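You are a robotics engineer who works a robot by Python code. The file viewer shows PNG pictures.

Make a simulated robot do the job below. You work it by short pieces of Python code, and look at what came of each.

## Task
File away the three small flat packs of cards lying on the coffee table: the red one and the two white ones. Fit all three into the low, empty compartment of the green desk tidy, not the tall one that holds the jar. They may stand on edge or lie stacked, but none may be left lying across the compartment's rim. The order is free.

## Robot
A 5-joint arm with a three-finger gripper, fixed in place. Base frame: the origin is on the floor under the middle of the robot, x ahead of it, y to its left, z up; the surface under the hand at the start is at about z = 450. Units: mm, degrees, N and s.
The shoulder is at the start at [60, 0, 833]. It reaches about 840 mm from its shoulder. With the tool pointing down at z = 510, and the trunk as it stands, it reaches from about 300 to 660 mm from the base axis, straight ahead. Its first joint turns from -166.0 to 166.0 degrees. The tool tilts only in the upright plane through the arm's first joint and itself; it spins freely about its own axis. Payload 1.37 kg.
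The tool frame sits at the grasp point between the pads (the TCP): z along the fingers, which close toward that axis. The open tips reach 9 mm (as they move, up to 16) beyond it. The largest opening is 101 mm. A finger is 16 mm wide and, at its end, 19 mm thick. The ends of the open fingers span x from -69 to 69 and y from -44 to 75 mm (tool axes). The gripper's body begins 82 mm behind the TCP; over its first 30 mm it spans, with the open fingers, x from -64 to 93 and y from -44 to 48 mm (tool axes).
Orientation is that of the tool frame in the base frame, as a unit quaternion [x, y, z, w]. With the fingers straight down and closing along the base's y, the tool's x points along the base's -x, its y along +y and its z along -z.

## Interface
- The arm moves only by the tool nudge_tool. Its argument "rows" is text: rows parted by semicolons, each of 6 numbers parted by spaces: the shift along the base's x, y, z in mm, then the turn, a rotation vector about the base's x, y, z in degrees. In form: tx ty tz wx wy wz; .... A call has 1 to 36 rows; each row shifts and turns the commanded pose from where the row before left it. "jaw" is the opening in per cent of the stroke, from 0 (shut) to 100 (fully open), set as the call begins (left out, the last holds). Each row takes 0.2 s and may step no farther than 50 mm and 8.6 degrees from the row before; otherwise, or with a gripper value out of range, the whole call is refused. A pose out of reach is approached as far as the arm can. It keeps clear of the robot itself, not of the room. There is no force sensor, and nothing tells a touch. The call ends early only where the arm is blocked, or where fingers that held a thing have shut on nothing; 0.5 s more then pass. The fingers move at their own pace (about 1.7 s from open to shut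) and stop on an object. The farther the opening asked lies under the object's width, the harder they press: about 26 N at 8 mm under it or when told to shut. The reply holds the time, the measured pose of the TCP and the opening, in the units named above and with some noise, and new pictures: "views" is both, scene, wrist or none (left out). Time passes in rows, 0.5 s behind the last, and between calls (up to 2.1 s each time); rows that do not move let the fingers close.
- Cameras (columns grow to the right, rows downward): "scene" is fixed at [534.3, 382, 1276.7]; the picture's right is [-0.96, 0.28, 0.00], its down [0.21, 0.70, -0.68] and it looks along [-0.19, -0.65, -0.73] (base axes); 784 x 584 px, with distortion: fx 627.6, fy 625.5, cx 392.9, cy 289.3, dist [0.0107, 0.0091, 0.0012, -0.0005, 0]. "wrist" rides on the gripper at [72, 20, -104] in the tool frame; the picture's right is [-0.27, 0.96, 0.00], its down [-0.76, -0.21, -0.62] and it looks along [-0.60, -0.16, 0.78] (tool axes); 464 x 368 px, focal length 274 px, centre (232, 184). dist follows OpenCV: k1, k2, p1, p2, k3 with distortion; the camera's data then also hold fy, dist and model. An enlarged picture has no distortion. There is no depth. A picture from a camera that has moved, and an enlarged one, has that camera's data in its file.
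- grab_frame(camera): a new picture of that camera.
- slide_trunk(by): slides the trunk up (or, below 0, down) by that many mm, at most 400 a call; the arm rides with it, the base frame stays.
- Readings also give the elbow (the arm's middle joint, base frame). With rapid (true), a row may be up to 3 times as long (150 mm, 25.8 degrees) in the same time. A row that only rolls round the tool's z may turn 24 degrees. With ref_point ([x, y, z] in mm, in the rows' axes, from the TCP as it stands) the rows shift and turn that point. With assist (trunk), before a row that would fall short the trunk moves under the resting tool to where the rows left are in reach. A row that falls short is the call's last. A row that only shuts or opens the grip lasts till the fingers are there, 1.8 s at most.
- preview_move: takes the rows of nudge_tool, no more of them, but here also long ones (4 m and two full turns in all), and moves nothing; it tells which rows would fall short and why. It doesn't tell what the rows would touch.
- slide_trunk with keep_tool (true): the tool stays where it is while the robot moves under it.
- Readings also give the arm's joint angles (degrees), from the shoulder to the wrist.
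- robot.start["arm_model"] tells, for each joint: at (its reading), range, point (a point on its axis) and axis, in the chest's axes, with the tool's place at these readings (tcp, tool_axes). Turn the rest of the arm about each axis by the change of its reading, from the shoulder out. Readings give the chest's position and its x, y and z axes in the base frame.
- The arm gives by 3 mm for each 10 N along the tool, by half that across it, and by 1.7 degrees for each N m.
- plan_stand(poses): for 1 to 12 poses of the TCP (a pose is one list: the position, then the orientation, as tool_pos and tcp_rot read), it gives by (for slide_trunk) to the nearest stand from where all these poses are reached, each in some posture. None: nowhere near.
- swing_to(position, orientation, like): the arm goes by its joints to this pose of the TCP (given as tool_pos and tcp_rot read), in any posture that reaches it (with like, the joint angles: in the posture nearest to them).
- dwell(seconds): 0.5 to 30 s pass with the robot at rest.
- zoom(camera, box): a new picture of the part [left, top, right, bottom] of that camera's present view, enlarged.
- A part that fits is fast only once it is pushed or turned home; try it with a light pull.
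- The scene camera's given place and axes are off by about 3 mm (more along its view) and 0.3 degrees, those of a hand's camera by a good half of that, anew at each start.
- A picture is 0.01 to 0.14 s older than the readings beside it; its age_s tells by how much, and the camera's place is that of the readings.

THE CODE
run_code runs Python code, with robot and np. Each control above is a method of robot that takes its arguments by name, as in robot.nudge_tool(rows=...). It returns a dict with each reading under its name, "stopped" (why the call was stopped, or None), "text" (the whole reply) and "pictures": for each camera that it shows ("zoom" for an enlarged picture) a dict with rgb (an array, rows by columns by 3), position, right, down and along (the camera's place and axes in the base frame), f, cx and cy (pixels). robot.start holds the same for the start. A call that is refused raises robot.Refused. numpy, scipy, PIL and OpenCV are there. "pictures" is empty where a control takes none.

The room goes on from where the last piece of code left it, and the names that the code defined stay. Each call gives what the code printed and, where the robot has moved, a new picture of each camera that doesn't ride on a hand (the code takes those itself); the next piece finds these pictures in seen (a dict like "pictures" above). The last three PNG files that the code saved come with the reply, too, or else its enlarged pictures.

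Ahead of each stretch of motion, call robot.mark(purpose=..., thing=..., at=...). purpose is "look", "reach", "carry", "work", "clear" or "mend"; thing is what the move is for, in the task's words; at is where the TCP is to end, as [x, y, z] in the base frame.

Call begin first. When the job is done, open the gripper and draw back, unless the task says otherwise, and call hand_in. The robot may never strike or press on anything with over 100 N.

Request:
begin()

```text
The code runs in /workdir/runs/start0.
clock: 0.0
tool_pos: [445.3, -212.2, 839.4]
tcp_rot: [0.0, 1.0, 0.0, 0.0]
finger_gap: 98.3
joint angles: [28.9, 25.9, 0.0, 82.0, 0.0, 72.2, -28.9]
elbow: [217.0, -87.0, 1121.9]
trunk travel left (down, up): [-232.0, 358.0]
chest position: [-1.3, -0.4, 833.3]
chest axes: [[1.0, -0.0002, 0.0001], [0.0002, 1.0, -0.0001], [-0.0001, 0.0001, 1.0]]
at 0 s; pictures: scene
```

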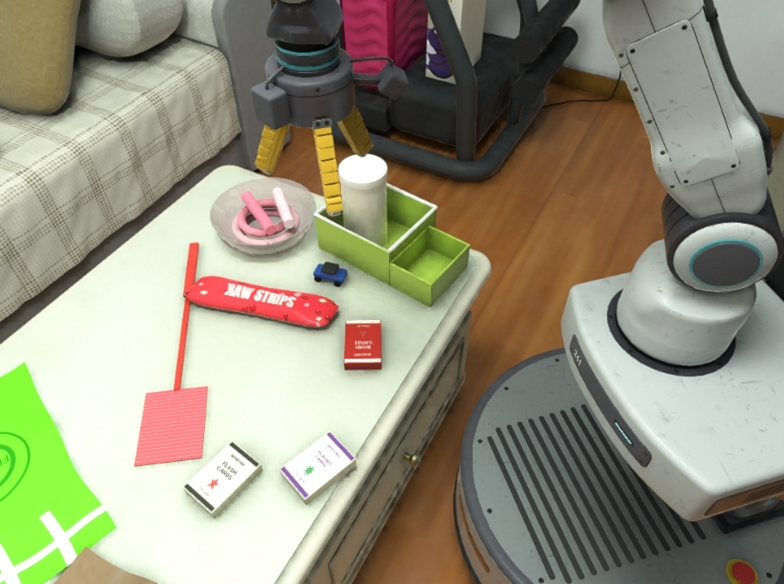

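```python
import json
from PIL import Image
s=robot.start
for k,v in s.items():
    if k!='pictures': print(k, v)
print({k:{kk:vv for kk,vv in v.items() if kk!='rgb'} for k,v in s['pictures'].items()})
r=robot.grab_frame(camera='wrist')
print(r['text'])
W0=r['pictures']['wrist']
print({kk:vv for kk,vv in W0.items() if kk!='rgb'})
Image.fromarray(W0['rgb']).resize((928,736),Image.LANCZOS).save('w0.png')
Z1=robot.zoom(camera='scene',box=[300,150,490,320])['pictures']['zoom']
print({kk:vv for kk,vv in Z1.items() if kk!='rgb'},Z1['rgb'].shape)
Image.fromarray(Z1['rgb']).save('z1.png')
Z2=robot.zoom(camera='scene',box=[170,400,380,540])['pictures']['zoom']
Image.fromarray(Z2['rgb']).save('z2.png')
```

```text
stopped None
text clock: 0.0
tool_pos: [445.3, -212.2, 839.4]
tcp_rot: [0.0, 1.0, 0.0, 0.0]
finger_gap: 98.3
joint angles: [28.9, 25.9, 0.0, 82.0, 0.0, 72.2, -28.9]
elbow: [217.0, -87.0, 1121.9]
trunk travel left (down, up): [-232.0, 358.0]
chest position: [-1.3, -0.4, 833.3]
chest axes: [[1.0, -0.0002, 0.0001], [0.0002, 1.0, -0.0001], [-0.0001, 0.0001, 1.0]]
clock 0.0
tool_pos [445.3, -212.2, 839.4]
tcp_rot [0.0, 1.0, 0.0, 0.0]
finger_gap 98.3
joint angles [28.9, 25.9, 0.0, 82.0, 0.0, 72.2, -28.9]
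elbow [217.0, -87.0, 1121.9]
trunk travel left (down, up) [-232.0, 358.0]
chest position [-1.3, -0.4, 833.3]
chest axes [[1.0, -0.0002, 0.0001], [0.0002, 1.0, -0.0001], [-0.0001, 0.0001, 1.0]]
arm_model {'at': [28.91, 25.89, 0.0, 81.96, 0.0, 72.15, -28.9], 'range': [[-164.0, 164.0], [-84.0, 118.0], [0.0, 0.0], [2.0, 147.0], [0.0, 0.0], [-115.0, 115.0], [-172.0, 172.0]], 'point': [[60.1, -0.1, -156.3], [60.1, -0.1, 0.1], [98.8, -21.5, 91.2], [216.8, -86.7, 288.6], [296.4, -130.7, 296.1], [445.5, -213.0, 241.2], [445.5, -213.0, 171.2]], 'axis': [[-0.0001, 0.0001, -1.0], [0.4835, 0.8753, 0.0001], [0.0, 0.0, 0.0], [0.4835, 0.8753, 0.0001], [0.0, 0.0, 0.0], [0.4835, 0.8753, 0.0001], [-0.0001, 0.0001, -1.0]], 'slides': [False, False, False, False, False, False, False], 'tcp': [445.5, -213.0, 6.3], 'tool_axes': [[-1.0, 0.0003, 0.0001], [0.0003, 1.0, 0.0001], [-0.0001, 0.0001, -1.0]]}
{'scene': {'position': array([ 534.3,  382. , 1276.7]), 'right': array([-0.9594,  0.2822,  0.    ]), 'down': array([ 0.2071,  0.7042, -0.6791]), 'along': array([-0.1916, -0.6515, -0.734 ]), 'f': 627.6, 'cx': 392.9, 'cy': 289.3, 'fy': 625.5, 'dist': array([ 0.0107,  0.0091,  0.0012, -0.0005,  0.    ]), 'model': 'radial', 'age_s': 0.119}, 'wrist': {'position': array([ 373.4, -195.1,  942.7]), 'right': array([2.651e-01, 9.643e-01, 3.000e-04]), 'down': array([ 0.7561, -0.2081,  0.6205]), 'along': array([ 0.5984, -0.1643, -0.7842]), 'f': 273.7, 'cx': 232.0, 'cy': 184.0, 'age_s': 0.023}}
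taken
{'position': array([ 373.4, -195.1,  942.7]), 'right': array([2.651e-01, 9.643e-01, 3.000e-04]), 'down': array([ 0.7561, -0.2081,  0.6205]), 'along': array([ 0.5984, -0.1643, -0.7842]), 'f': 273.7, 'cx': 232.0, 'cy': 184.0, 'age_s': 0.023}
{'position': array([ 534.3,  382. , 1276.7]), 'right': array([-0.9594,  0.2822,  0.    ]), 'down': array([ 0.2071,  0.7042, -0.6791]), 'along': array([-0.1916, -0.6515, -0.734 ]), 'f': 2150.9, 'cx': 384.7, 'cy': 479.1, 'age_s': 0.119} (585, 784, 3)
at 0 s; pictures: w0.png, z1.png, z2.png
```

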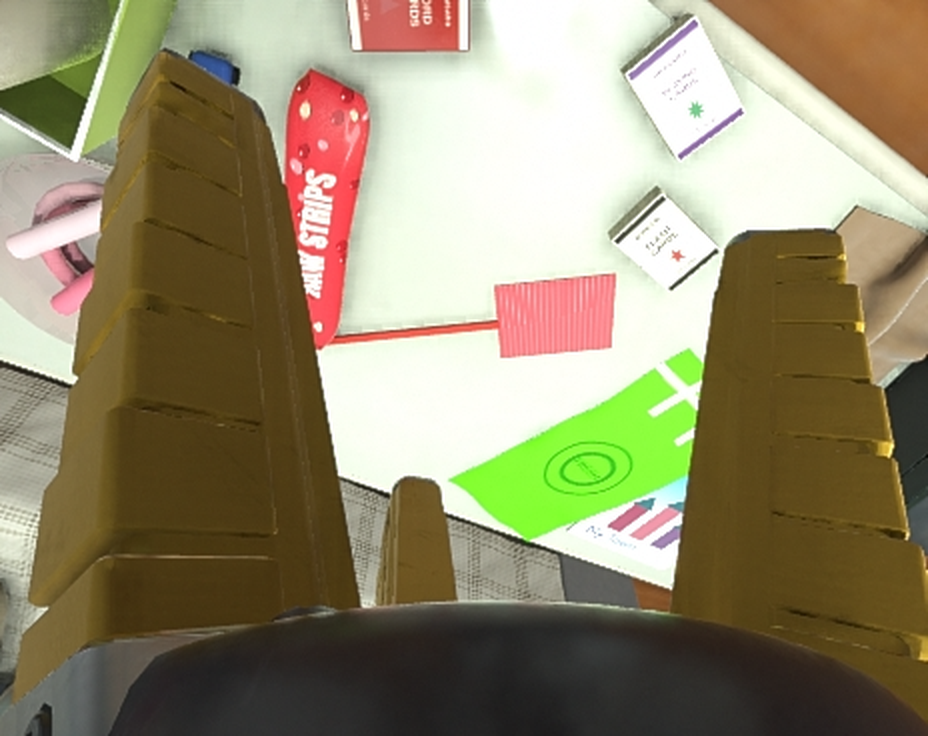

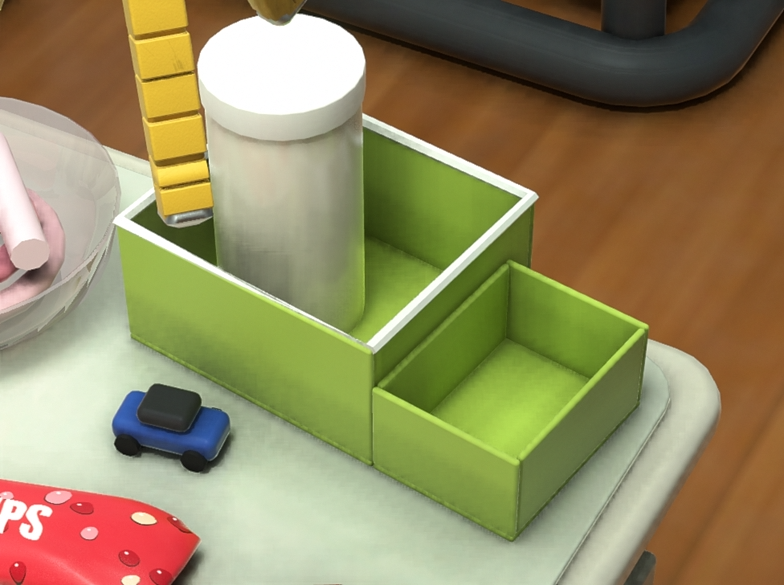

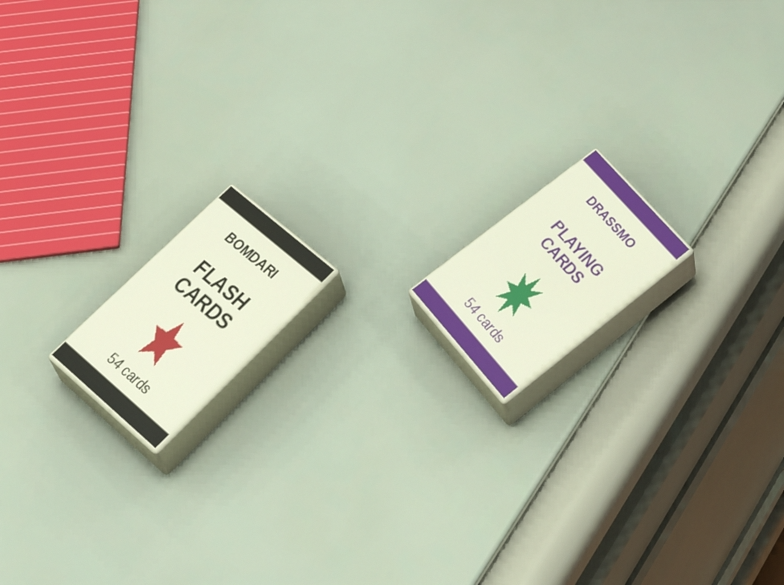

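```python
def meta(p): return {k:v for k,v in p.items() if k!='rgb'}
def zm(cam,cx,cy,w,name):
    h=w*(584/784 if cam=='scene' else 368/464)
    p=robot.zoom(camera=cam,box=[int(cx-w/2),int(cy-h/2),int(cx+w/2),int(cy+h/2)])['pictures']['zoom']
    Image.fromarray(p['rgb']).save(name+'.png'); return p
def ray(p,u,v):
    d=np.array(p['along'])+np.array(p['right'])*(u-p['cx'])/p['f']+np.array(p['down'])*(v-p['cy'])/p.get('fy',p['f'])
    return np.array(p['position']),d/np.linalg.norm(d)
def hit(p,u,v,z):
    o,d=ray(p,u,v); return o+d*(z-o[2])/d[2]
def proj(p,X):
    d=np.array(X)-p['position']; zz=d@p['along']
    return np.array([p['cx']+p['f']*(d@p['right'])/zz,p['cy']+p.get('fy',p['f'])*(d@p['down'])/zz])
def tri(obs):
    A=np.zeros((3,3));b=np.zeros(3)
    for p,u,v in obs:
        o,d=ray(p,u,v);M=np.eye(3)-np.outer(d,d);A+=M;b+=M@o
    X=np.linalg.solve(A,b)
    return X,[np.round(proj(p,X)-[u,v],1) for p,u,v in obs]
np.set_printoptions(precision=1,suppress=True)
ZR=zm('scene',363,345,130,'zr')
ZB=zm('scene',224,480,130,'zb')
ZP=zm('scene',319,467,130,'zp')
```

```text
at 0 s; pictures: zr.png, zb.png, zp.png
```

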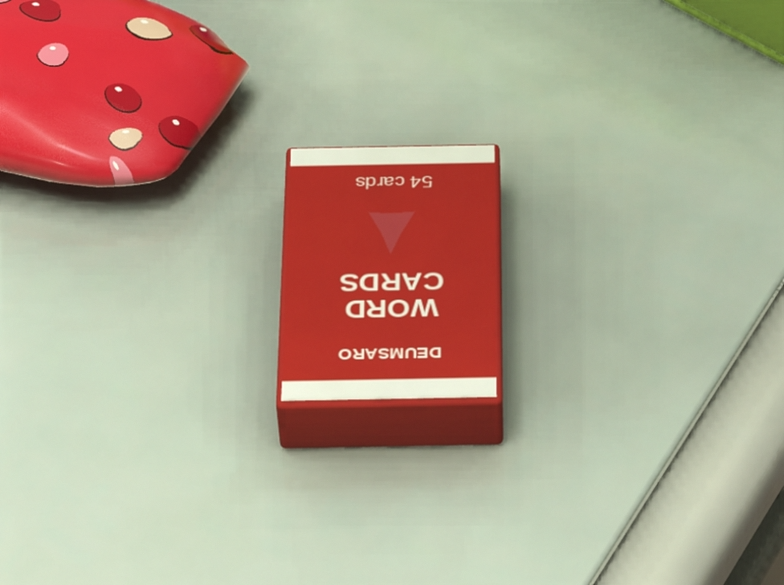

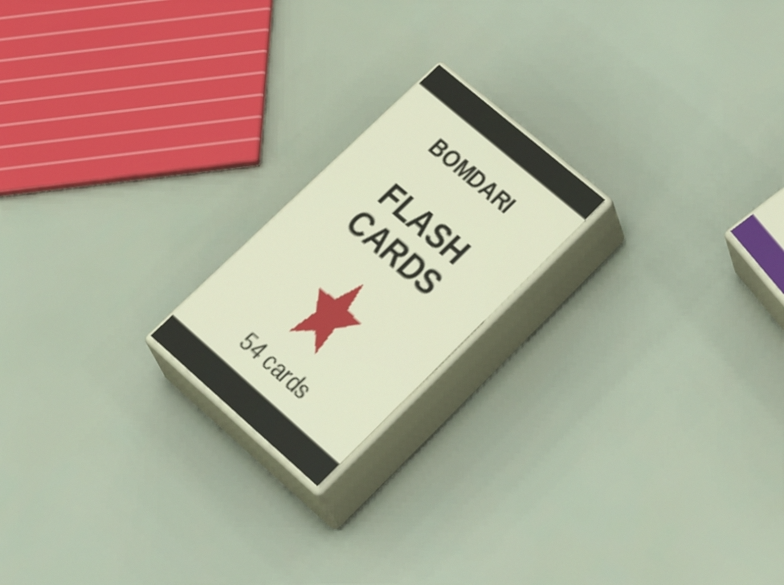

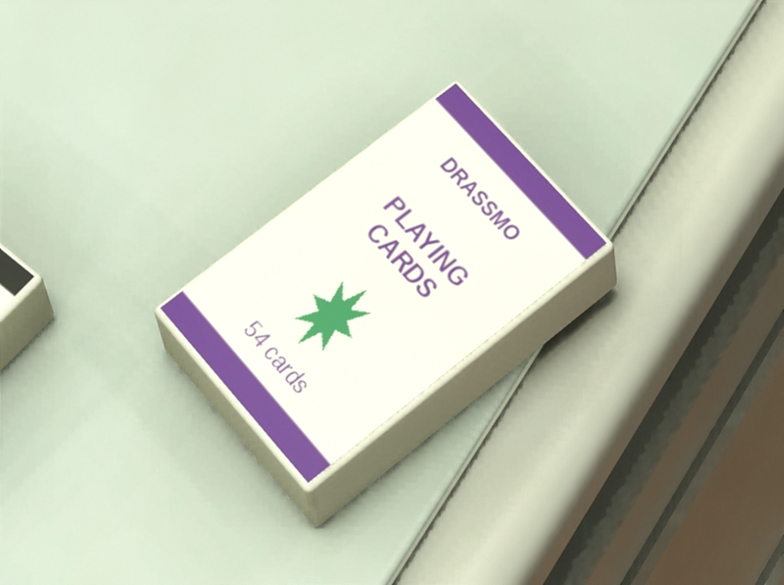

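```python
WP=zm('wrist',342,48,120,'wp')
WB=zm('wrist',333,119,100,'wb')
ZT=zm('scene',428,263,130,'zt')
print(WP['rgb'].shape)
```

```text
(368, 464, 3)
at 0 s; pictures: wp.png, wb.png, zt.png
```

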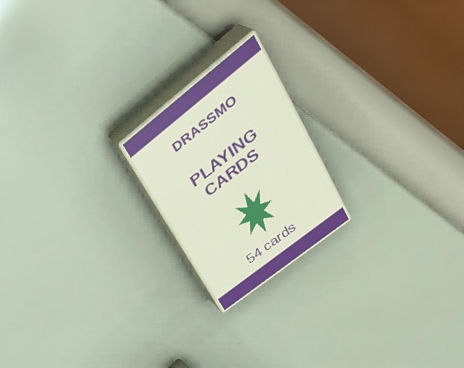

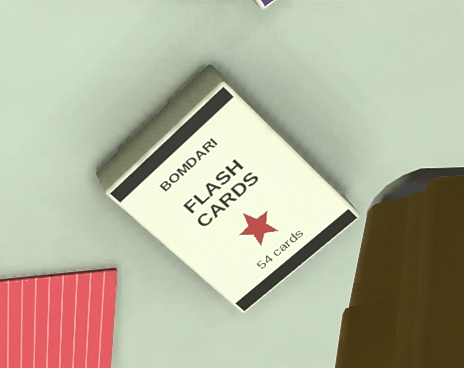

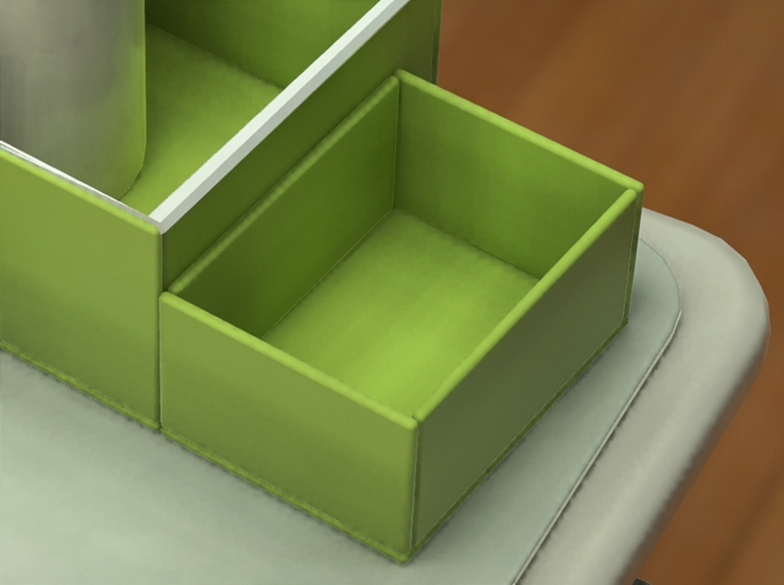

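```python
Ps=[(456,81),(613,243),(313,488),(156,311)]
Pw=[(119,143),(255,29),(351,218),(222,312)]
Bs=[(440,63),(612,201),(319,494),(146,340)]
Bw=[(107,192),(225,81),(360,215),(243,313)]
for a,b in zip(Ps,Pw): print('P',tri([(ZP,*a),(WP,*b)]))
for a,b in zip(Bs,Bw): print('B',tri([(ZB,*a),(WB,*b)]))
print('R',tri([(ZR,286,147),(W0,352/2,53/2)]),tri([(ZR,277,404),(W0,470/2,52/2)]))
def height(p,top,bot,z0):
    B=hit(p,*bot,z0); o,d=ray(p,*top)
    t=((B-o)[:2]@d[:2])/(d[:2]@d[:2]); T=o+t*d
    return B,T
for z0 in (450,):
    print(height(ZP,(313,488),(318,528),z0),height(ZB,(319,494),(336,531),z0),height(ZB,(612,201),(625,240),z0),height(ZR,(277,404),(281,448),z0),height(ZR,(502,400),(503,444),z0),sep='\n')
    print('tidy')
    print(height(ZT,(416,422),(405,564),z0),height(ZT,(643,186),(628,323),z0),height(ZT,(161,294),(161,433),z0),height(ZT,(160,224),(161,433),z0),sep='\n')
```

```text
P (array([490. , -95.3, 461.8]), [array([0.5, 0.1]), array([-0.1,  0.5])])
P (array([463.9, -42.1, 463.5]), [array([1. , 0.1]), array([-0.1,  0.8])])
P (array([543.6,  -3.5, 463.3]), [array([-2.6, -0.4]), array([ 0.5, -1.4])])
P (array([570.1, -56.7, 461.4]), [array([-1.8, -0.4]), array([ 0.3, -0.8])])
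B (array([ 628.7, -119.8,  461.9]), [array([-2. , -0.7]), array([ 0.3, -1.1])])
B (array([594.1, -71.6, 462.9]), [array([-1.2, -0.3]), array([ 0.2, -0.6])])
B (array([666.5, -20.3, 462.2]), [array([-2.1, -0.6]), array([ 0.4, -1. ])])
B (array([701.3, -68.4, 461.7]), [array([-3.7, -1.5]), array([ 0.6, -1.8])])
R (array([ 419. , -297.3,  459.6]), [array([-2.1, -0.4]), array([-0. , -0.4])]) (array([ 442.3, -209.1,  462.4]), [array([-1.8, -0.2]), array([ 0. , -0.3])])
(array([543.9,   0. , 450. ]), array([543. ,  -0. , 470.2]))
(array([665.3, -16.5, 450. ]), array([665. , -16.6, 469.3]))
(array([593.3, -67.9, 450. ]), array([593.4, -67.9, 469.4]))
(array([ 442.8, -203.5,  450. ]), array([ 442.7, -203.5,  469.8]))
(array([ 385.7, -188.1,  450. ]), array([ 385.7, -188.1,  469.8]))
tidy
(array([ 268.3, -291.5,  450. ]), array([ 267.9, -291.3,  510.3]))
(array([ 170.6, -365.6,  450. ]), array([ 171.1, -365.9,  507.7]))
(array([ 321.9, -361.6,  450. ]), array([ 321.6, -361.6,  508.8]))
(array([ 321.9, -361.6,  450. ]), array([ 321.8, -361.6,  536.7]))
at 0 s; pictures: none, as the robot has not moved
```

```python
ZG=zm('scene',325,135,260,'zg')
ZG2=zm('scene',315,165,160,'zg2')
WG=zm('wrist',390,180,180,'wg')
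```

```text
Traceback (most recent call last):
  File "code5", line 3, in <module>
    WG=zm('wrist',390,180,180,'wg')
  File "code2", line 4, in zm
    p=robot.zoom(camera=cam,box=[int(cx-w/2),int(cy-h/2),int(cx+w/2),int(cy+h/2)])['pictures']['zoom']
      ~~~~~~~~~~^^^^^^^^^^^^^^^^^^^^^^^^^^^^^^^^^^^^^^^^^^^^^^^^^^^^^^^^^^^^^^^^^^
Refused: 480 is not a number from 0 to 464
at 0 s; pictures: zg.png, zg2.png
```

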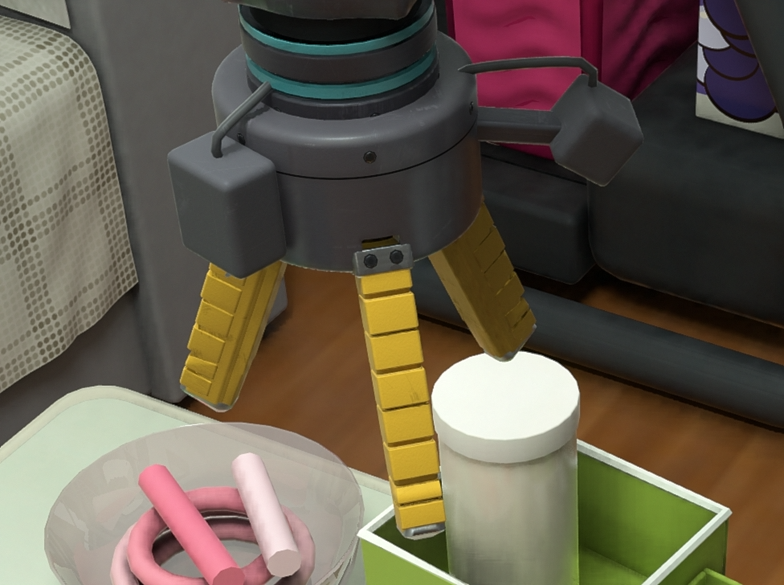

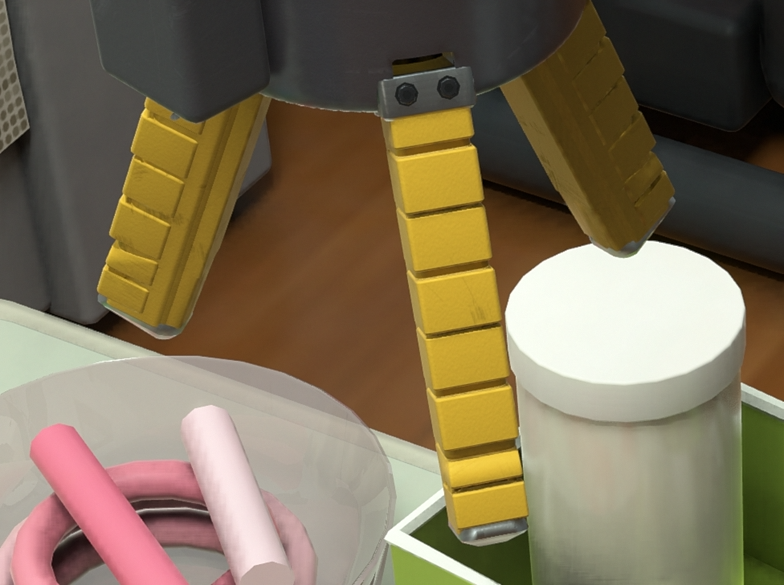

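```python
T0=np.array([445.3,-212.2,839.4])
def onplane(p,u,v,P0,n):
    o,d=ray(p,u,v); return o+d*((P0-o)@n)/(d@n)
e=np.array([np.cos(np.radians(-30)),np.sin(np.radians(-30)),0]); n=np.array([-e[1],e[0],0])
for uv in [(99,292),(135,131),(146,100),(166,325),(180,328),(165,338),(104,308),(252,98),(270,97)]:
    X=onplane(ZG2,*uv,T0+8*n,n)-T0; X2=onplane(ZG2,*uv,T0-8*n,n)-T0; print(uv,round(X@e,1),round(X[2],1),'| far side',round(X2@e,1),round(X2[2],1))
e=np.array([np.cos(np.radians(210)),np.sin(np.radians(210)),0]); n=np.array([e[1],-e[0],0])
for uv in [(675,200),(640,245),(630,256),(592,243),(503,90),(592,5)]:
    X=onplane(ZG2,*uv,T0+8*n,n)-T0; X2=onplane(ZG2,*uv,T0-8*n,n)-T0; print(uv,round(X@e,1),round(X[2],1),'| far side',round(X2@e,1),round(X2[2],1))
WG=zm('wrist',385,170,150,'wg')
WG2=zm('wrist',100,75,150,'wg2')
WG3=zm('wrist',208,270,100,'wg3')
for n_ in ('wg','wg2','wg3'): Image.open(n_+'.png').resize((928,736),Image.LANCZOS).save(n_+'.png')
```

```text
(99, 292) 79.0 -1.9 | far side 87.7 -14.7
(135, 131) 62.2 45.1 | far side 70.4 33.8
(146, 100) 58.2 53.8 | far side 66.3 42.7
(166, 325) 63.1 -8.8 | far side 71.3 -21.7
(180, 328) 59.5 -9.1 | far side 67.7 -22.0
(165, 338) 63.9 -12.8 | far side 72.2 -25.8
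(104, 308) 78.5 -6.5 | far side 87.2 -19.4
(252, 98) 32.4 58.2 | far side 39.8 47.2
(270, 97) 28.1 59.1 | far side 35.3 48.1
(675, 200) 75.8 -2.3 | far side 91.4 -17.5
(640, 245) 63.3 -9.2 | far side 78.4 -24.7
(630, 256) 59.7 -10.7 | far side 74.8 -26.2
(592, 243) 47.3 -0.5 | far side 61.9 -15.7
(503, 90) 22.6 53.3 | far side 36.3 40.0
(592, 5) 51.1 62.4 | far side 65.8 49.4
at 0 s; pictures: wg.png, wg2.png, wg3.png
```

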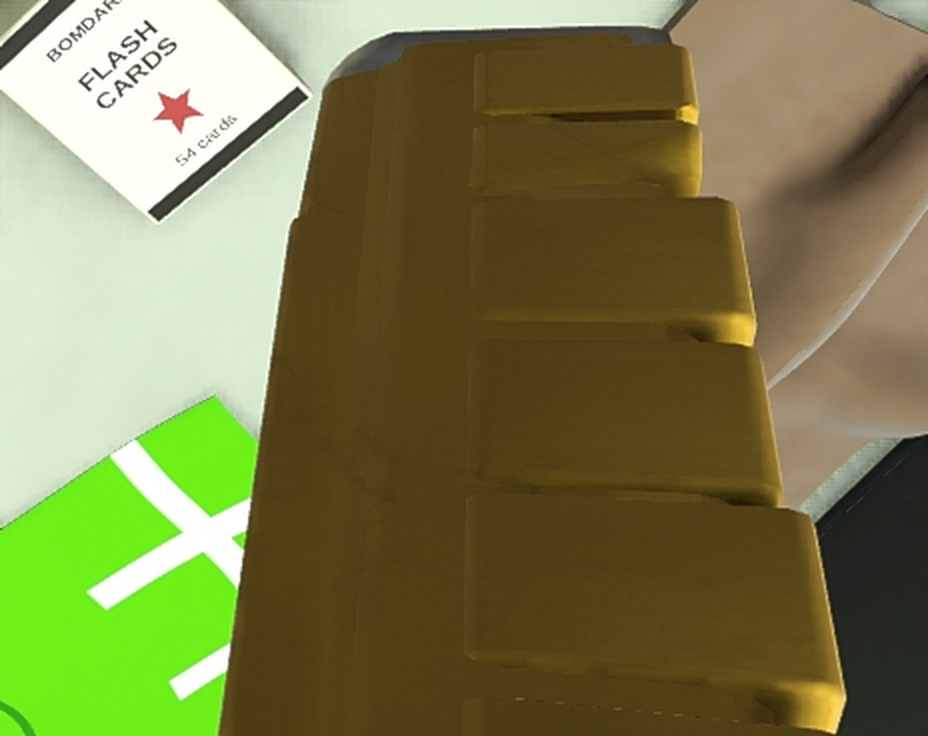

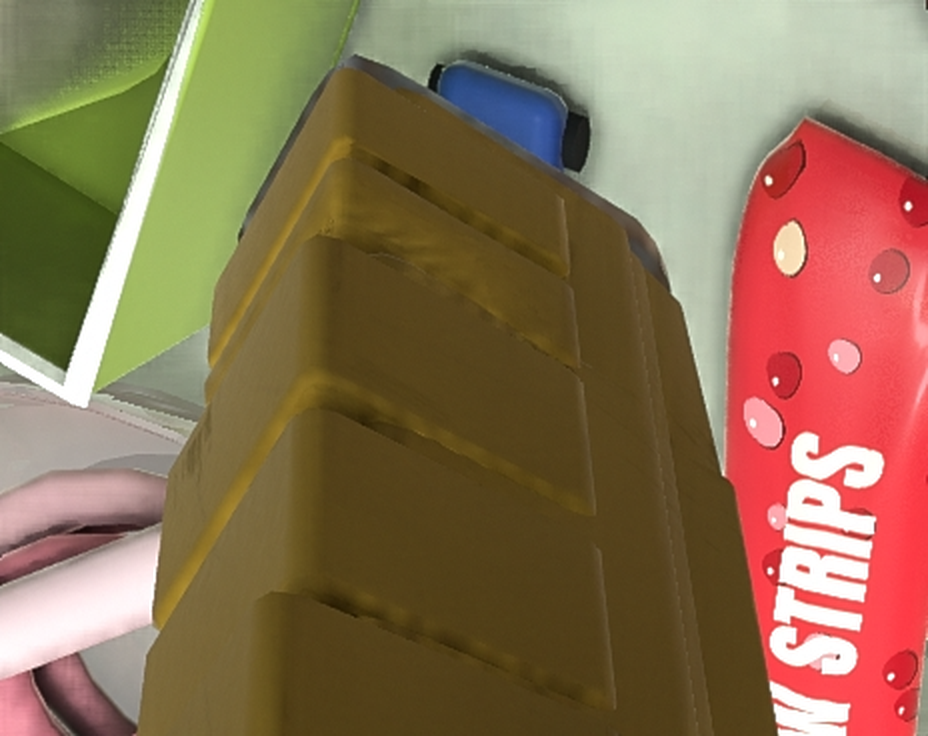

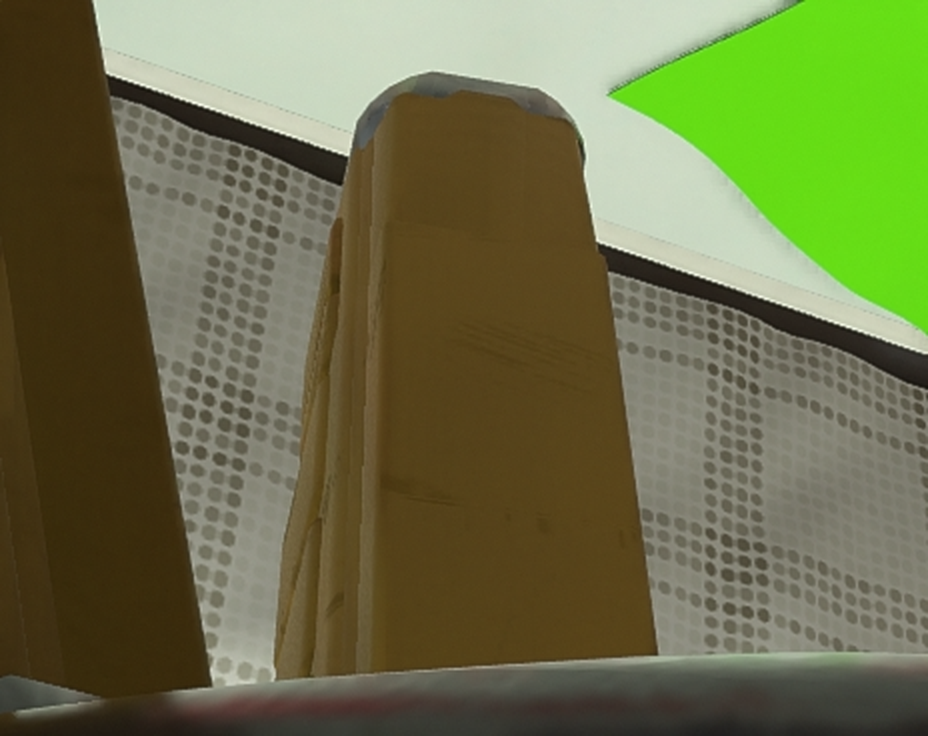

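```python
n=np.array([-1.,0,0]); e=np.array([0,1.,0])
Tw=np.array([445.3,-212.2,839.4])
for uv in [(328,82),(345,55),(395,33),(665,28),(692,48),(697,115),(700,195),(735,200),(755,335),(780,505),(845,700),(300,215),(290,225),(220,730)]:
    X=onplane(WG,uv[0]/2,uv[1]/2,Tw+8*n,n)-Tw; X2=onplane(WG,uv[0]/2,uv[1]/2,Tw-7*n,n)-Tw; print(uv,round(X@e,1),round(X[2],1),'| far side',round(X2@e,1),round(X2[2],1))
def rect(p,pts,z):
    C=np.array([hit(p,*q,z) for q in pts]); c=C.mean(0)
    s=[np.linalg.norm(C[(i+1)%4]-C[i]) for i in range(4)]
    a=[np.degrees(np.arctan2(*(C[(i+1)%4]-C[i])[[1,0]])) for i in range(4)]
    print('centre',c,'sides',np.array(s),'ang',np.array(a),'az',round(np.degrees(np.arctan2(c[1],c[0]-60)),1),'rad',round(np.hypot(c[1],c[0]-60)));return C
Rs=[(286,147),(500,143),(502,401),(277,405)]
for z in (463,):
    print(rect(ZR,Rs,z));print(rect(ZP,Ps,z));print(rect(ZB,Bs,z))
print(rect(ZT,[(161,294),(400,68),(644,186),(416,424)],503))
print(rect(Z1,[(114,221),(283,80),(539,195),(373,351)],531))
print(hit(Z1,282,62,600),hit(Z1,282,62,620),hit(Z1,282,62,640),hit(Z1,198,62,620),hit(Z1,366,62,620), hit(Z1,365,310,447))
```

```text
(328, 82) 56.5 -2.3 | far side 65.7 -27.1
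(345, 55) 58.6 -5.3 | far side 68.4 -30.8
(395, 33) 62.4 -6.6 | far side 73.1 -32.5
(665, 28) 76.2 0.7 | far side 90.0 -23.4
(692, 48) 76.3 3.7 | far side 90.1 -19.7
(697, 115) 72.8 11.1 | far side 85.9 -10.6
(700, 195) 69.0 18.9 | far side 81.2 -0.9
(735, 200) 70.3 20.0 | far side 82.7 0.5
(755, 335) 65.2 31.5 | far side 76.5 14.6
(780, 505) 60.0 43.4 | far side 70.1 29.3
(845, 700) 56.4 54.7 | far side 65.6 43.3
(300, 215) 49.5 12.2 | far side 57.2 -9.1
(290, 225) 48.7 13.0 | far side 56.1 -8.1
(220, 730) 32.7 50.6 | far side 36.3 38.3
centre [ 401.6 -243.4  463. ] sides [60.1 89.2 59.6 89. ] ang [ 165.    74.7  -15.1 -105. ] az -35.5 rad 419
[[ 419.  -294.1  463. ]
 [ 361.  -278.6  463. ]
 [ 384.5 -192.6  463. ]
 [ 442.  -208.1  463. ]]
centre [516.8 -49.  463. ] sides [58.4 88.1 58.7 88.6] ang [ 116.5   26.3  -63.  -153.9] az -6.1 rad 459
[[490.2 -94.7 463. ]
 [464.1 -42.5 463. ]
 [543.1  -3.4 463. ]
 [569.7 -55.6 463. ]]
centre [647.1 -69.3 463. ] sides [58.6 88.8 58.5 88.8] ang [ 125.9   35.6  -54.1 -144.4] az -6.7 rad 591
[[ 628.2 -118.8  463. ]
 [ 593.8  -71.4  463. ]
 [ 666.   -19.7  463. ]
 [ 700.3  -67.1  463. ]]
centre [ 244. -369.  503.] sides [123.2  88.6 121.6  88.8] ang [-143.   126.8   37.1  -52.2] az -63.5 rad 412
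[[ 320.  -367.2  503. ]
 [ 221.7 -441.4  503. ]
 [ 168.6 -370.4  503. ]
 [ 265.6 -297.   503. ]]
centre [ 313.7 -478.7  531. ] sides [150.2 173.9 150.2 170.2] ang [-141.3  127.8   37.3  -52.2] az -62.1 rad 542
[[ 424.9 -499.7  531. ]
 [ 307.8 -593.7  531. ]
 [ 201.2 -456.3  531. ]
 [ 320.6 -365.2  531. ]]
[ 325.4 -518.5  600. ] [ 331.6 -491.9  620. ] [ 337.7 -465.3  640. ] [ 372.4 -503.9  620. ] [ 290.7 -479.9  620. ] [ 291.6 -482.9  447. ]
at 0 s; pictures: none, as the robot has not moved
```

```python
from scipy.spatial.transform import Rotation as Ro, Slerp
R0=Ro.from_quat([0,1,0,0])
def Rdown(ydir): return Ro.from_euler('z',ydir-90,degrees=True)*R0
def dirv(a): return np.array([np.cos(np.radians(a)),np.sin(np.radians(a)),0])
print(robot.plan_stand(poses=[[388,-240,462,*Rdown(-15.1).as_quat()],[511,-36,462,*Rdown(-63.8).as_quat()],[639,-58,462,*Rdown(-54.3).as_quat()],[230,-351,515,*Rdown(-52.6).as_quat()]])['text'])
cmd={'p':np.array([445.3,-212.6,839.4]),'R':R0}
def mkrows(Ps,Rs):
    p=cmd['p'];R=cmd['R'];rows=[]
    for q,S in zip(Ps,Rs):
        w=(S*R.inv()).as_rotvec(degrees=True); d=q-p
        assert np.linalg.norm(d)<=50 and np.linalg.norm(w)<=8.6,(d,w)
        rows.append(' '.join('%.3f'%x for x in [*d,*w])); p=q;R=S
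    return '; '.join(rows)
def ease(n,r=3):
    v=np.minimum(np.minimum(np.arange(1,n+1),np.arange(n,0,-1)),r).astype(float); return np.cumsum(v)/v.sum()
def line(p1,R1,n,r=3):
    s=ease(n,r); p0=cmd['p']; w=(R1*cmd['R'].inv()).as_rotvec()
    return [p0+(np.array(p1)-p0)*t for t in s],[Ro.from_rotvec(w*t)*cmd['R'] for t in s]
log=[]
def go(Ps,Rs,**kw):
    r=robot.nudge_tool(rows=mkrows(Ps,Rs),**kw)
    cmd['p']=np.array(Ps[-1]);cmd['R']=Rs[-1]; log.append(r)
    print(r['text']); print('stopped',r['stopped'],'cmd',cmd['p'],'rot err',(Ro.from_quat(r['tcp_rot'])*cmd['R'].inv()).as_rotvec(degrees=True))
    return r
tgt=np.array([401.6,-243.4,530])-14*dirv(-15.1)
path=line(tgt,Rdown(-15.1),15)
print(robot.preview_move(rows=mkrows(*path))['text'])
```

```text
by: None
every row is in reach
at 0 s; pictures: scene
```

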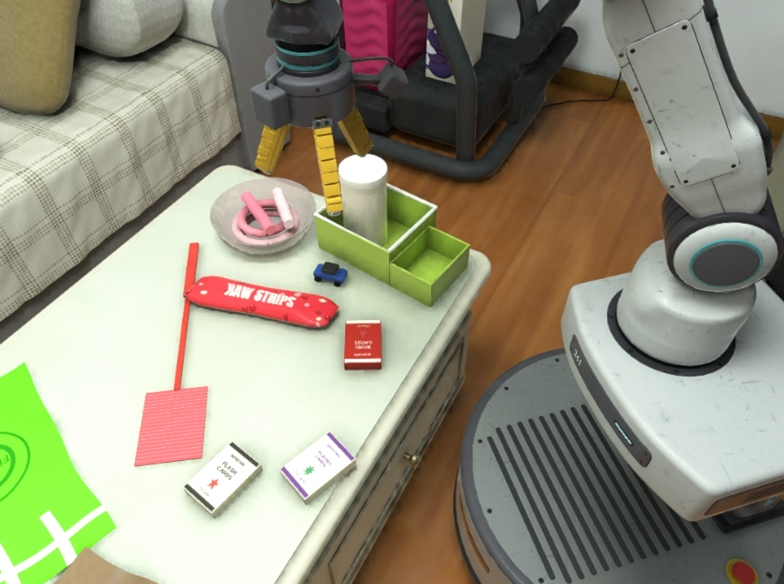

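```python
poses={'red':([388,-240,462],-15.1),'pur':([511,-36,462],-63.8),'blk':([639,-58,462],-54.3),'blk2':([655,-81,462],125.7),'tidy':([230,-351,515],-52.6)}
for k,(p,a) in poses.items():
    w=(Rdown(a)*R0.inv()).as_rotvec(degrees=True); d=np.array(p)-cmd['p']
    print(k,robot.plan_stand(poses=[[*p,*Rdown(a).as_quat()]])['text'],'|',robot.preview_move(rows=' '.join('%.2f'%x for x in [*d,*w]))['text'])
```

```text
red by: 0.0 | every row is in reach
pur by: 0.0 | every row is in reach
blk by: None | every row is in reach
blk2 by: None | would fall short: row 1 (row 1: the arm is stretched; short by 18.0 mm and 1.0 degrees; the last pose is in reach with the trunk moved by -50.0 mm; with assist the robot looks for a place from which the rows are in reach)
tidy by: 0.0 | every row is in reach
at 0 s; pictures: scene
```

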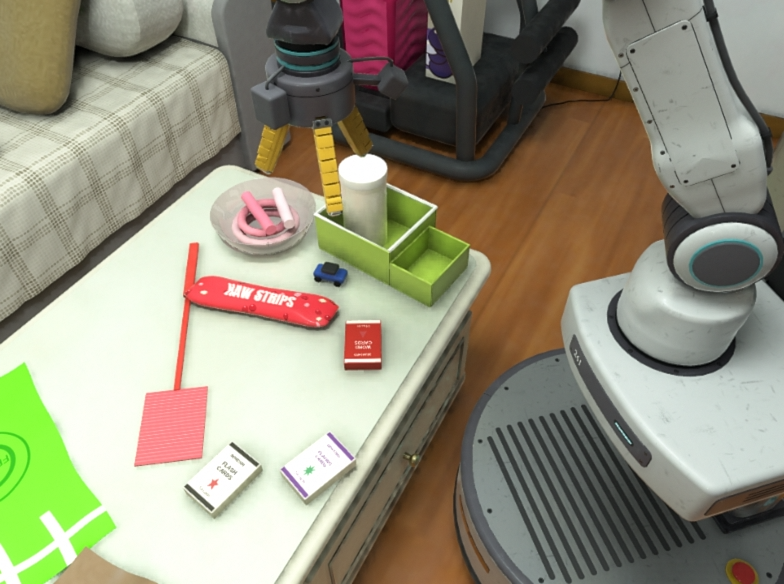

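```python
robot.mark(purpose='reach',thing='red pack of cards',at=[388,-240,464])
r=go(*path,views='wrist')
def wpic(name):
    p=robot.grab_frame(camera='wrist')['pictures']['wrist']
    Image.fromarray(p['rgb']).resize((928,736),Image.LANCZOS).save(name+'.png'); return p
W1=wpic('w1'); print(meta(W1))
```

```text
clock: 3.4
tool_pos: [388.1, -241.5, 530.9]
tcp_rot: [0.794, 0.607, 0.0, 0.0]
finger_gap: 98.3
joint angles: [36.3, 53.8, 0.0, 108.4, 0.0, 17.9, 68.9]
elbow: [295.8, -171.9, 1004.8]
joints allow a turn about the tool's z of: [100.0, -240.0]
trunk travel left (down, up): [-232.0, 358.0]
chest position: [-1.2, -0.6, 833.3]
chest axes: [[1.0, 0.0, 0.0], [0.0, 1.0, 0.0001], [0.0, -0.0001, 1.0]]
stopped None cmd [ 388.1 -239.8  530. ] rot err [ 0.   0.  -0.1]
{'position': array([ 425.1, -176.6,  634. ]), 'right': array([ 0.9, -0.5, -0. ]), 'down': array([-0.4, -0.7,  0.6]), 'along': array([-0.3, -0.5, -0.8]), 'f': 273.7, 'cx': 232.0, 'cy': 184.0, 'age_s': 0.039}
at 3 s; pictures: scene, w1.png
```

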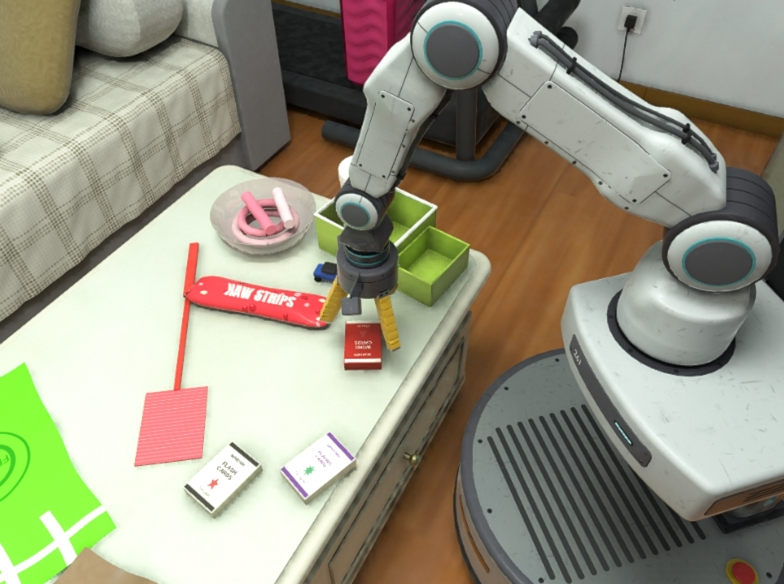

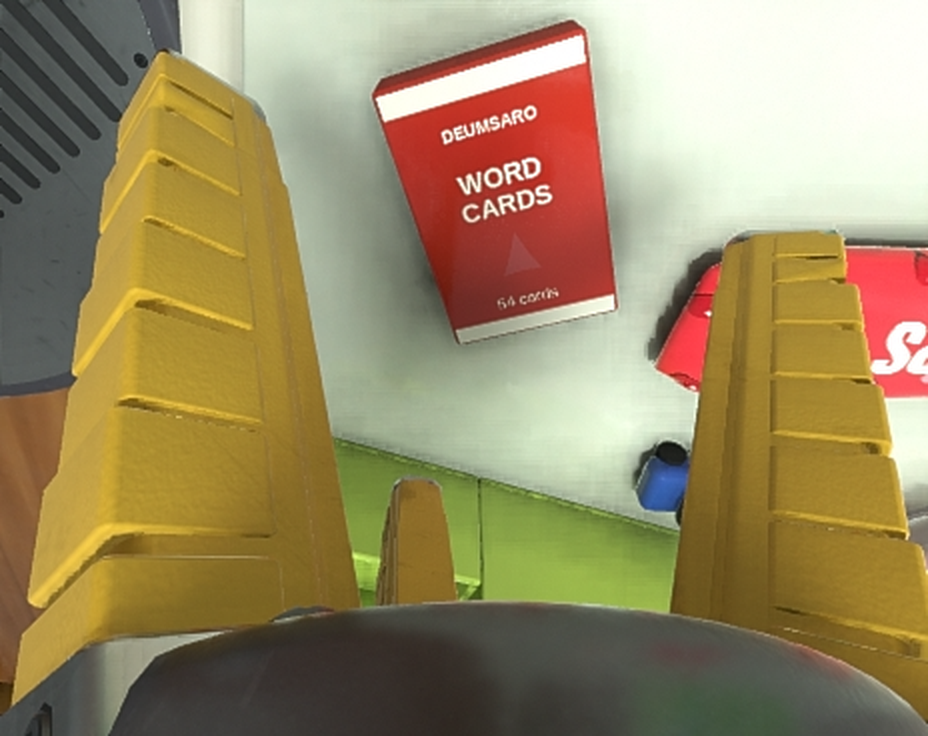

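```python
def wz(cx,cy,w,name):
    p=zm('wrist',cx,cy,w,name); Image.fromarray(p['rgb']).resize((928,736),Image.LANCZOS).save(name+'.png'); return p
W1z=wz(248,92,230,'w1z')
W1t=wz(240,265,150,'w1t')
ZS1=zm('scene',362,315,130,'zs1')
for i in range(4):
    g=robot.grab_frame(camera='wrist'); print(g['pictures']['wrist']['position'], [k for k in g])
print(W1z['cx'],W1z['cy'],W1z['f'],W1z['position'])
```

```text
[ 425.1 -176.6  634. ] ['stopped', 'text', 'taken', 'pictures']
[ 425.1 -176.6  634. ] ['stopped', 'text', 'taken', 'pictures']
[ 425.1 -176.6  634. ] ['stopped', 'text', 'taken', 'pictures']
[ 425.1 -176.6  634. ] ['stopped', 'text', 'taken', 'pictures']
199.8 370.0 550.4 [ 425.1 -176.6  634. ]
at 3 s; pictures: w1z.png, w1t.png, zs1.png
```

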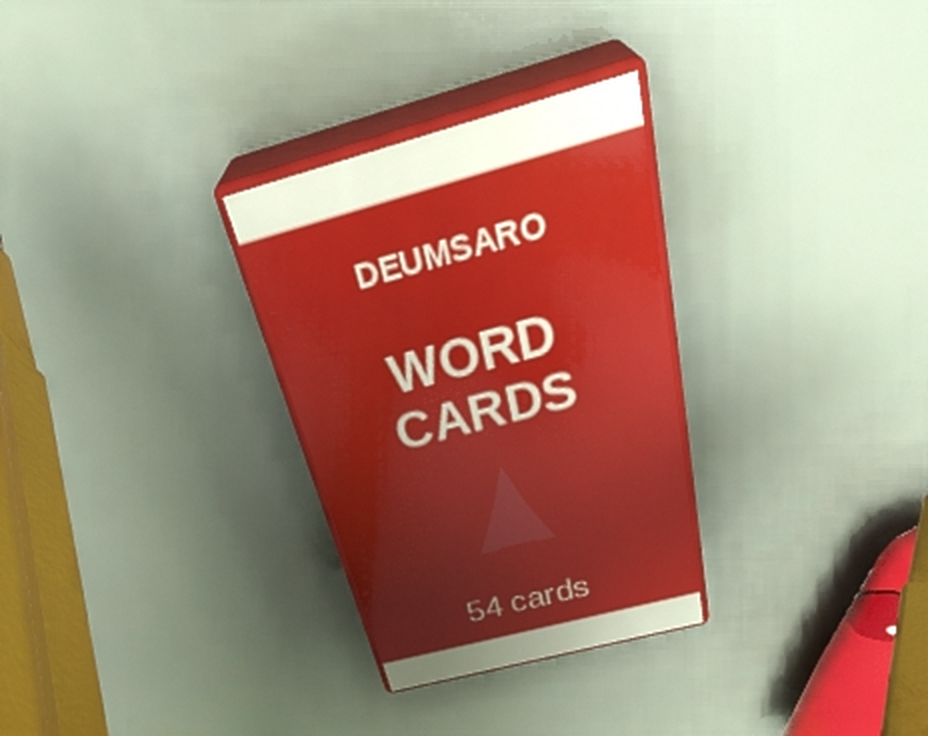

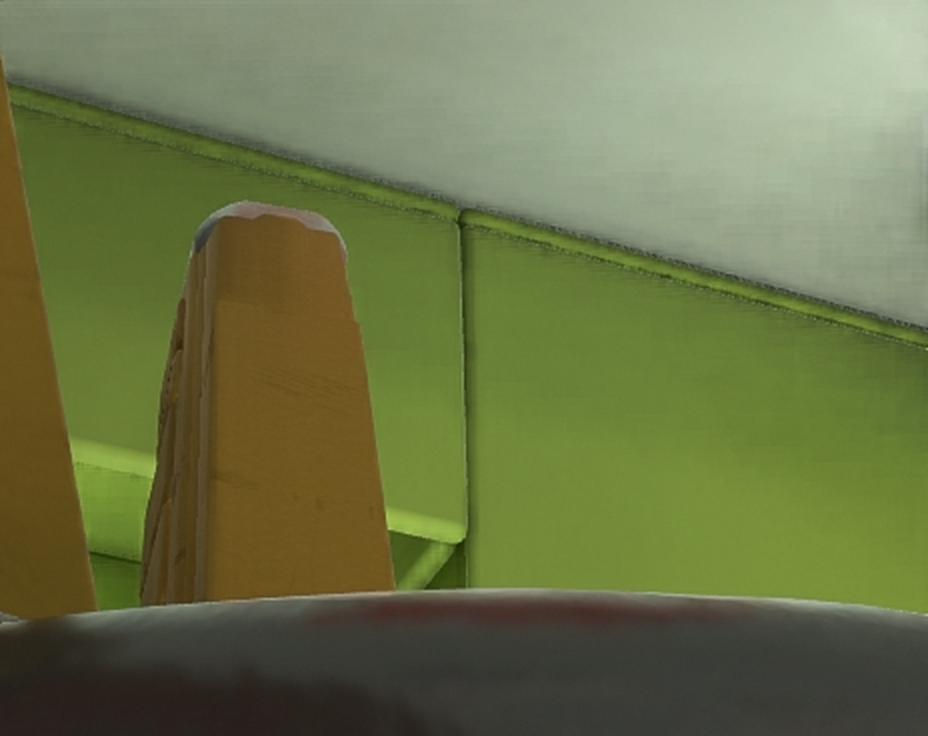

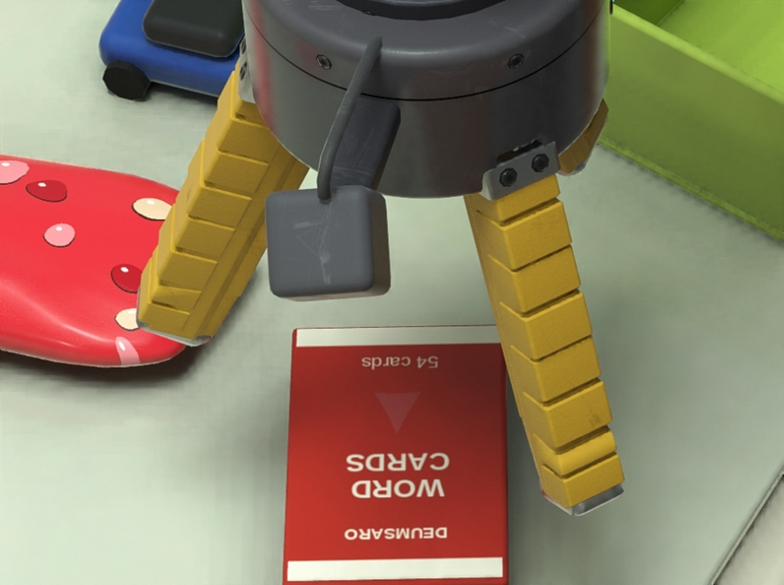

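```python
from scipy.optimize import least_squares
np.set_printoptions(precision=2,suppress=True)
def tp(r): return (np.array(r['tool_pos']),Ro.from_quat(r['tcp_rot']))
POSE={0:tp(robot.start),1:tp(r)}
OBS=[] # (name, cam, pose, pic, u, v, sigma px)
def ob(name,cam,k,p,u,v,s=1.5):
    if cam=='w': u,v,s=u/2,v/2,s/2
    OBS.append((name,cam,k,p,u,v,s))
for i,(a,b) in enumerate(zip(Ps,Pw)): ob(f'P{i}','s',0,ZP,*a,2); ob(f'P{i}','w',0,WP,2*b[0],2*b[1],3)
for i,(a,b) in enumerate(zip(Bs,Bw)): ob(f'B{i}','s',0,ZB,*a,2); ob(f'B{i}','w',0,WB,2*b[0],2*b[1],3)
for i,(a,b) in enumerate(zip([(281,401),(497,397),(494,145),(291,149)],[(638,70),(222,198),(392,691),(703,622)])):
    ob(f'R{i}','s',0,ZR,*a,1); ob(f'R{i}','w',1,W1z,*b)
ob('Tb','s',0,ZT,161,433,2); ob('Tb','w',1,W1t,461,207,3)
ob('Tt','s',0,ZT,161,293,2); ob('Tt','w',1,W1t,466,541,3)
# gripper features: g:<kind>:<finger azimuth>:<side>
ob('g:s:90:1','s',0,ZG2,406,94);ob('g:s:90:-1','s',0,ZG2,448,88);ob('g:t:90:1','s',0,ZG2,456,529,2);ob('g:t:90:-1','s',0,ZG2,527,519,2)
ob('g:s:-30:1','s',1,ZS1,508,177);ob('g:s:-30:-1','s',1,ZS1,540,163);ob('g:t:-30:1','s',1,ZS1,570,508,2);ob('g:t:-30:-1','s',1,ZS1,623,484,2);ob('g:t:90:-1','s',1,ZS1,138,320,3)
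ob('g:t:90:-1','w',0,WG,692,46,6);ob('g:t:-30:1','w',0,WG2,342,66,6)
def camcorr(cam,k,p,x):
    q=dict(p)
    if cam=='s':
        dR=Ro.from_rotvec(x['s'][3:],degrees=True); q['position']=p['position']+x['s'][:3]
    else:
        T,R=POSE[k]; dp=x.get(k,np.zeros(6)); dRp=Ro.from_rotvec(dp[3:],degrees=True)
        dR=dRp*Ro.from_rotvec(R.apply(x['w'][3:]),degrees=True)
        q['position']=T+dp[:3]+dRp.apply(p['position']-T+R.apply(x['w'][:3]))
    M=dR.as_matrix()
    for a in ('right','down','along'): q[a]=M@p[a]
    return q
def BA(extra=None):
    names=sorted({o[0] for o in OBS if not o[0].startswith('g:')}); ks=sorted(POSE)
    X0={}
    for n_ in names:
        oo=[(o[3],o[4],o[5]) for o in OBS if o[0]==n_]; X0[n_]=tri(oo)[0]
    def un(v):
        x={'s':v[:6],'w':v[6:12],'gs':v[12:15],'gt':v[15:18]};i=18
        for k in ks: x[k]=v[i:i+6];i+=6
        for n_ in names: x[n_]=v[i:i+3];i+=3
        return x
    def res(v):
        x=un(v);out=[]
        for n_,cam,k,p,u,vv,s in OBS:
            if n_.startswith('g:'):
                _,kind,az,sd=n_.split(':');g=x['g'+kind];az=float(az)
                L=g[0]*dirv(az)+int(sd)*g[1]*dirv(az+90)+[0,0,g[2]]
                T,R=POSE[k];X=T+x[k][:3]+(Ro.from_rotvec(x[k][3:],degrees=True)*R).apply(L)
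            else: X=x[n_]
            out+=list((proj(camcorr(cam,k,p,x),X)-[u,vv])/s)
        out+=list(x['s']/[3,3.5,3.5,.3,.3,.3])+list(x['w']/[1.7,1.7,1.7,.17,.17,.17])
        for k in ks: out+=list(x[k]/[.5,.5,.5,.08,.08,.08])
        if extra: out+=extra(x)
        return np.array(out)
    v0=np.concatenate([np.zeros(12),[48,4,-78],[74,8,-2],np.zeros(6*len(ks))]+[X0[n_] for n_ in names])
    sol=least_squares(res,v0); x=un(sol.x); sd=un(np.sqrt(np.diag(np.linalg.inv(sol.jac.T@sol.jac))))
    print('cost',sol.cost,'n',len(sol.fun),'max',np.abs(sol.fun).max())
    return x,sd
def extra(x):
    o=[]
    for c in 'PBR':
        z=np.array([x[f'{c}{i}'][2] for i in range(4)]); o+=list((z-z.mean())/0.2)
    o+=list((x['Tb']-x['Tt'])[:2]/0.5)
    o+=[(x['Tb'][2]+19.7-x['R0'][2])/0.7,(x['P0'][2]-x['R0'][2])/0.7,(x['B0'][2]-x['R0'][2])/0.7]
    return o
X,SD=BA(extra)
for k in X: print(k,X[k],SD[k])
```

```text
cost 15.635200353860956 n 119 max 1.9540630896800621
s [-3.45 -2.62  1.57 -0.08 -0.27 -0.02] [1.49 2.67 2.11 0.12 0.08 0.13]
w [ 0.26  0.74  0.37  0.05 -0.23  0.04] [0.5  0.38 1.57 0.12 0.1  0.12]
gs [ 44.14   4.36 -90.92] [0.8  0.17 1.74]
gt [77.45  7.45 -2.85] [0.4  0.22 1.66]
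0 [ 0.1   0.09  0.05  0.02 -0.04  0.03] [0.43 0.46 0.47 0.07 0.07 0.08]
1 [-0.01 -0.04 -0.08 -0.02  0.06 -0.05] [0.44 0.46 0.49 0.08 0.08 0.07]
B0 [ 627.84 -120.59  469.01] [0.87 0.94 2.02]
B1 [593.67 -72.98 469.03] [0.82 0.93 2.03]
B2 [665.58 -22.02 468.98] [0.99 1.08 2.03]
B3 [699.89 -69.56 468.97] [1.05 1.08 2.03]
P0 [490.33 -96.17 469.06] [0.68 0.83 2.  ]
P1 [464.59 -43.7  469.11] [0.7  0.87 2.01]
P2 [543.5   -5.46 469.08] [0.81 0.98 2.01]
P3 [569.71 -57.85 469.02] [0.81 0.94 2.01]
R0 [ 441.47 -209.8   469.14] [0.52 0.59 1.92]
R1 [ 386.44 -194.87  469.12] [0.54 0.59 1.92]
R2 [ 363.81 -278.46  469.13] [0.6  0.73 1.93]
R3 [ 418.57 -293.29  469.14] [0.56 0.75 1.93]
Tb [ 321.37 -367.68  449.29] [0.81 1.14 2.  ]
Tt [ 321.15 -367.64  508.39] [0.82 1.19 1.94]
at 3 s; pictures: none, as the robot has not moved
```

```python
cR=np.mean([X[f'R{i}'] for i in range(4)],0)
g=cR-14*dirv(-15.2); g[2]=469.0
off=np.array(r['tool_pos'])-cmd['p']; print(g,off)
r=go(*line(g-off*0.8,Rdown(-15.1),5,2))
POSE[2]=tp(r)
W2=wpic('w2'); ZS2=zm('scene',362,340,130,'zs2')
```

```text
[ 389.06 -240.44  469.  ] [ 0.02 -1.75  0.9 ]
clock: 4.8
tool_pos: [389.5, -240.6, 469.9]
tcp_rot: [0.794, 0.608, -0.001, 0.0]
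finger_gap: 98.3
joint angles: [36.1, 63.3, 0.0, 104.4, 0.0, 12.3, 68.8]
elbow: [316.9, -187.1, 951.1]
joints allow a turn about the tool's z of: [100.0, -240.0]
trunk travel left (down, up): [-232.0, 358.0]
chest position: [-1.2, -0.6, 833.3]
chest axes: [[1.0, 0.0, 0.0], [0.0, 1.0, 0.0001], [0.0, -0.0001, 1.0]]
stopped None cmd [ 389.05 -239.04  468.28] rot err [-0.07  0.09 -0.01]
at 5 s; pictures: scene, w2.png, zs2.png
```

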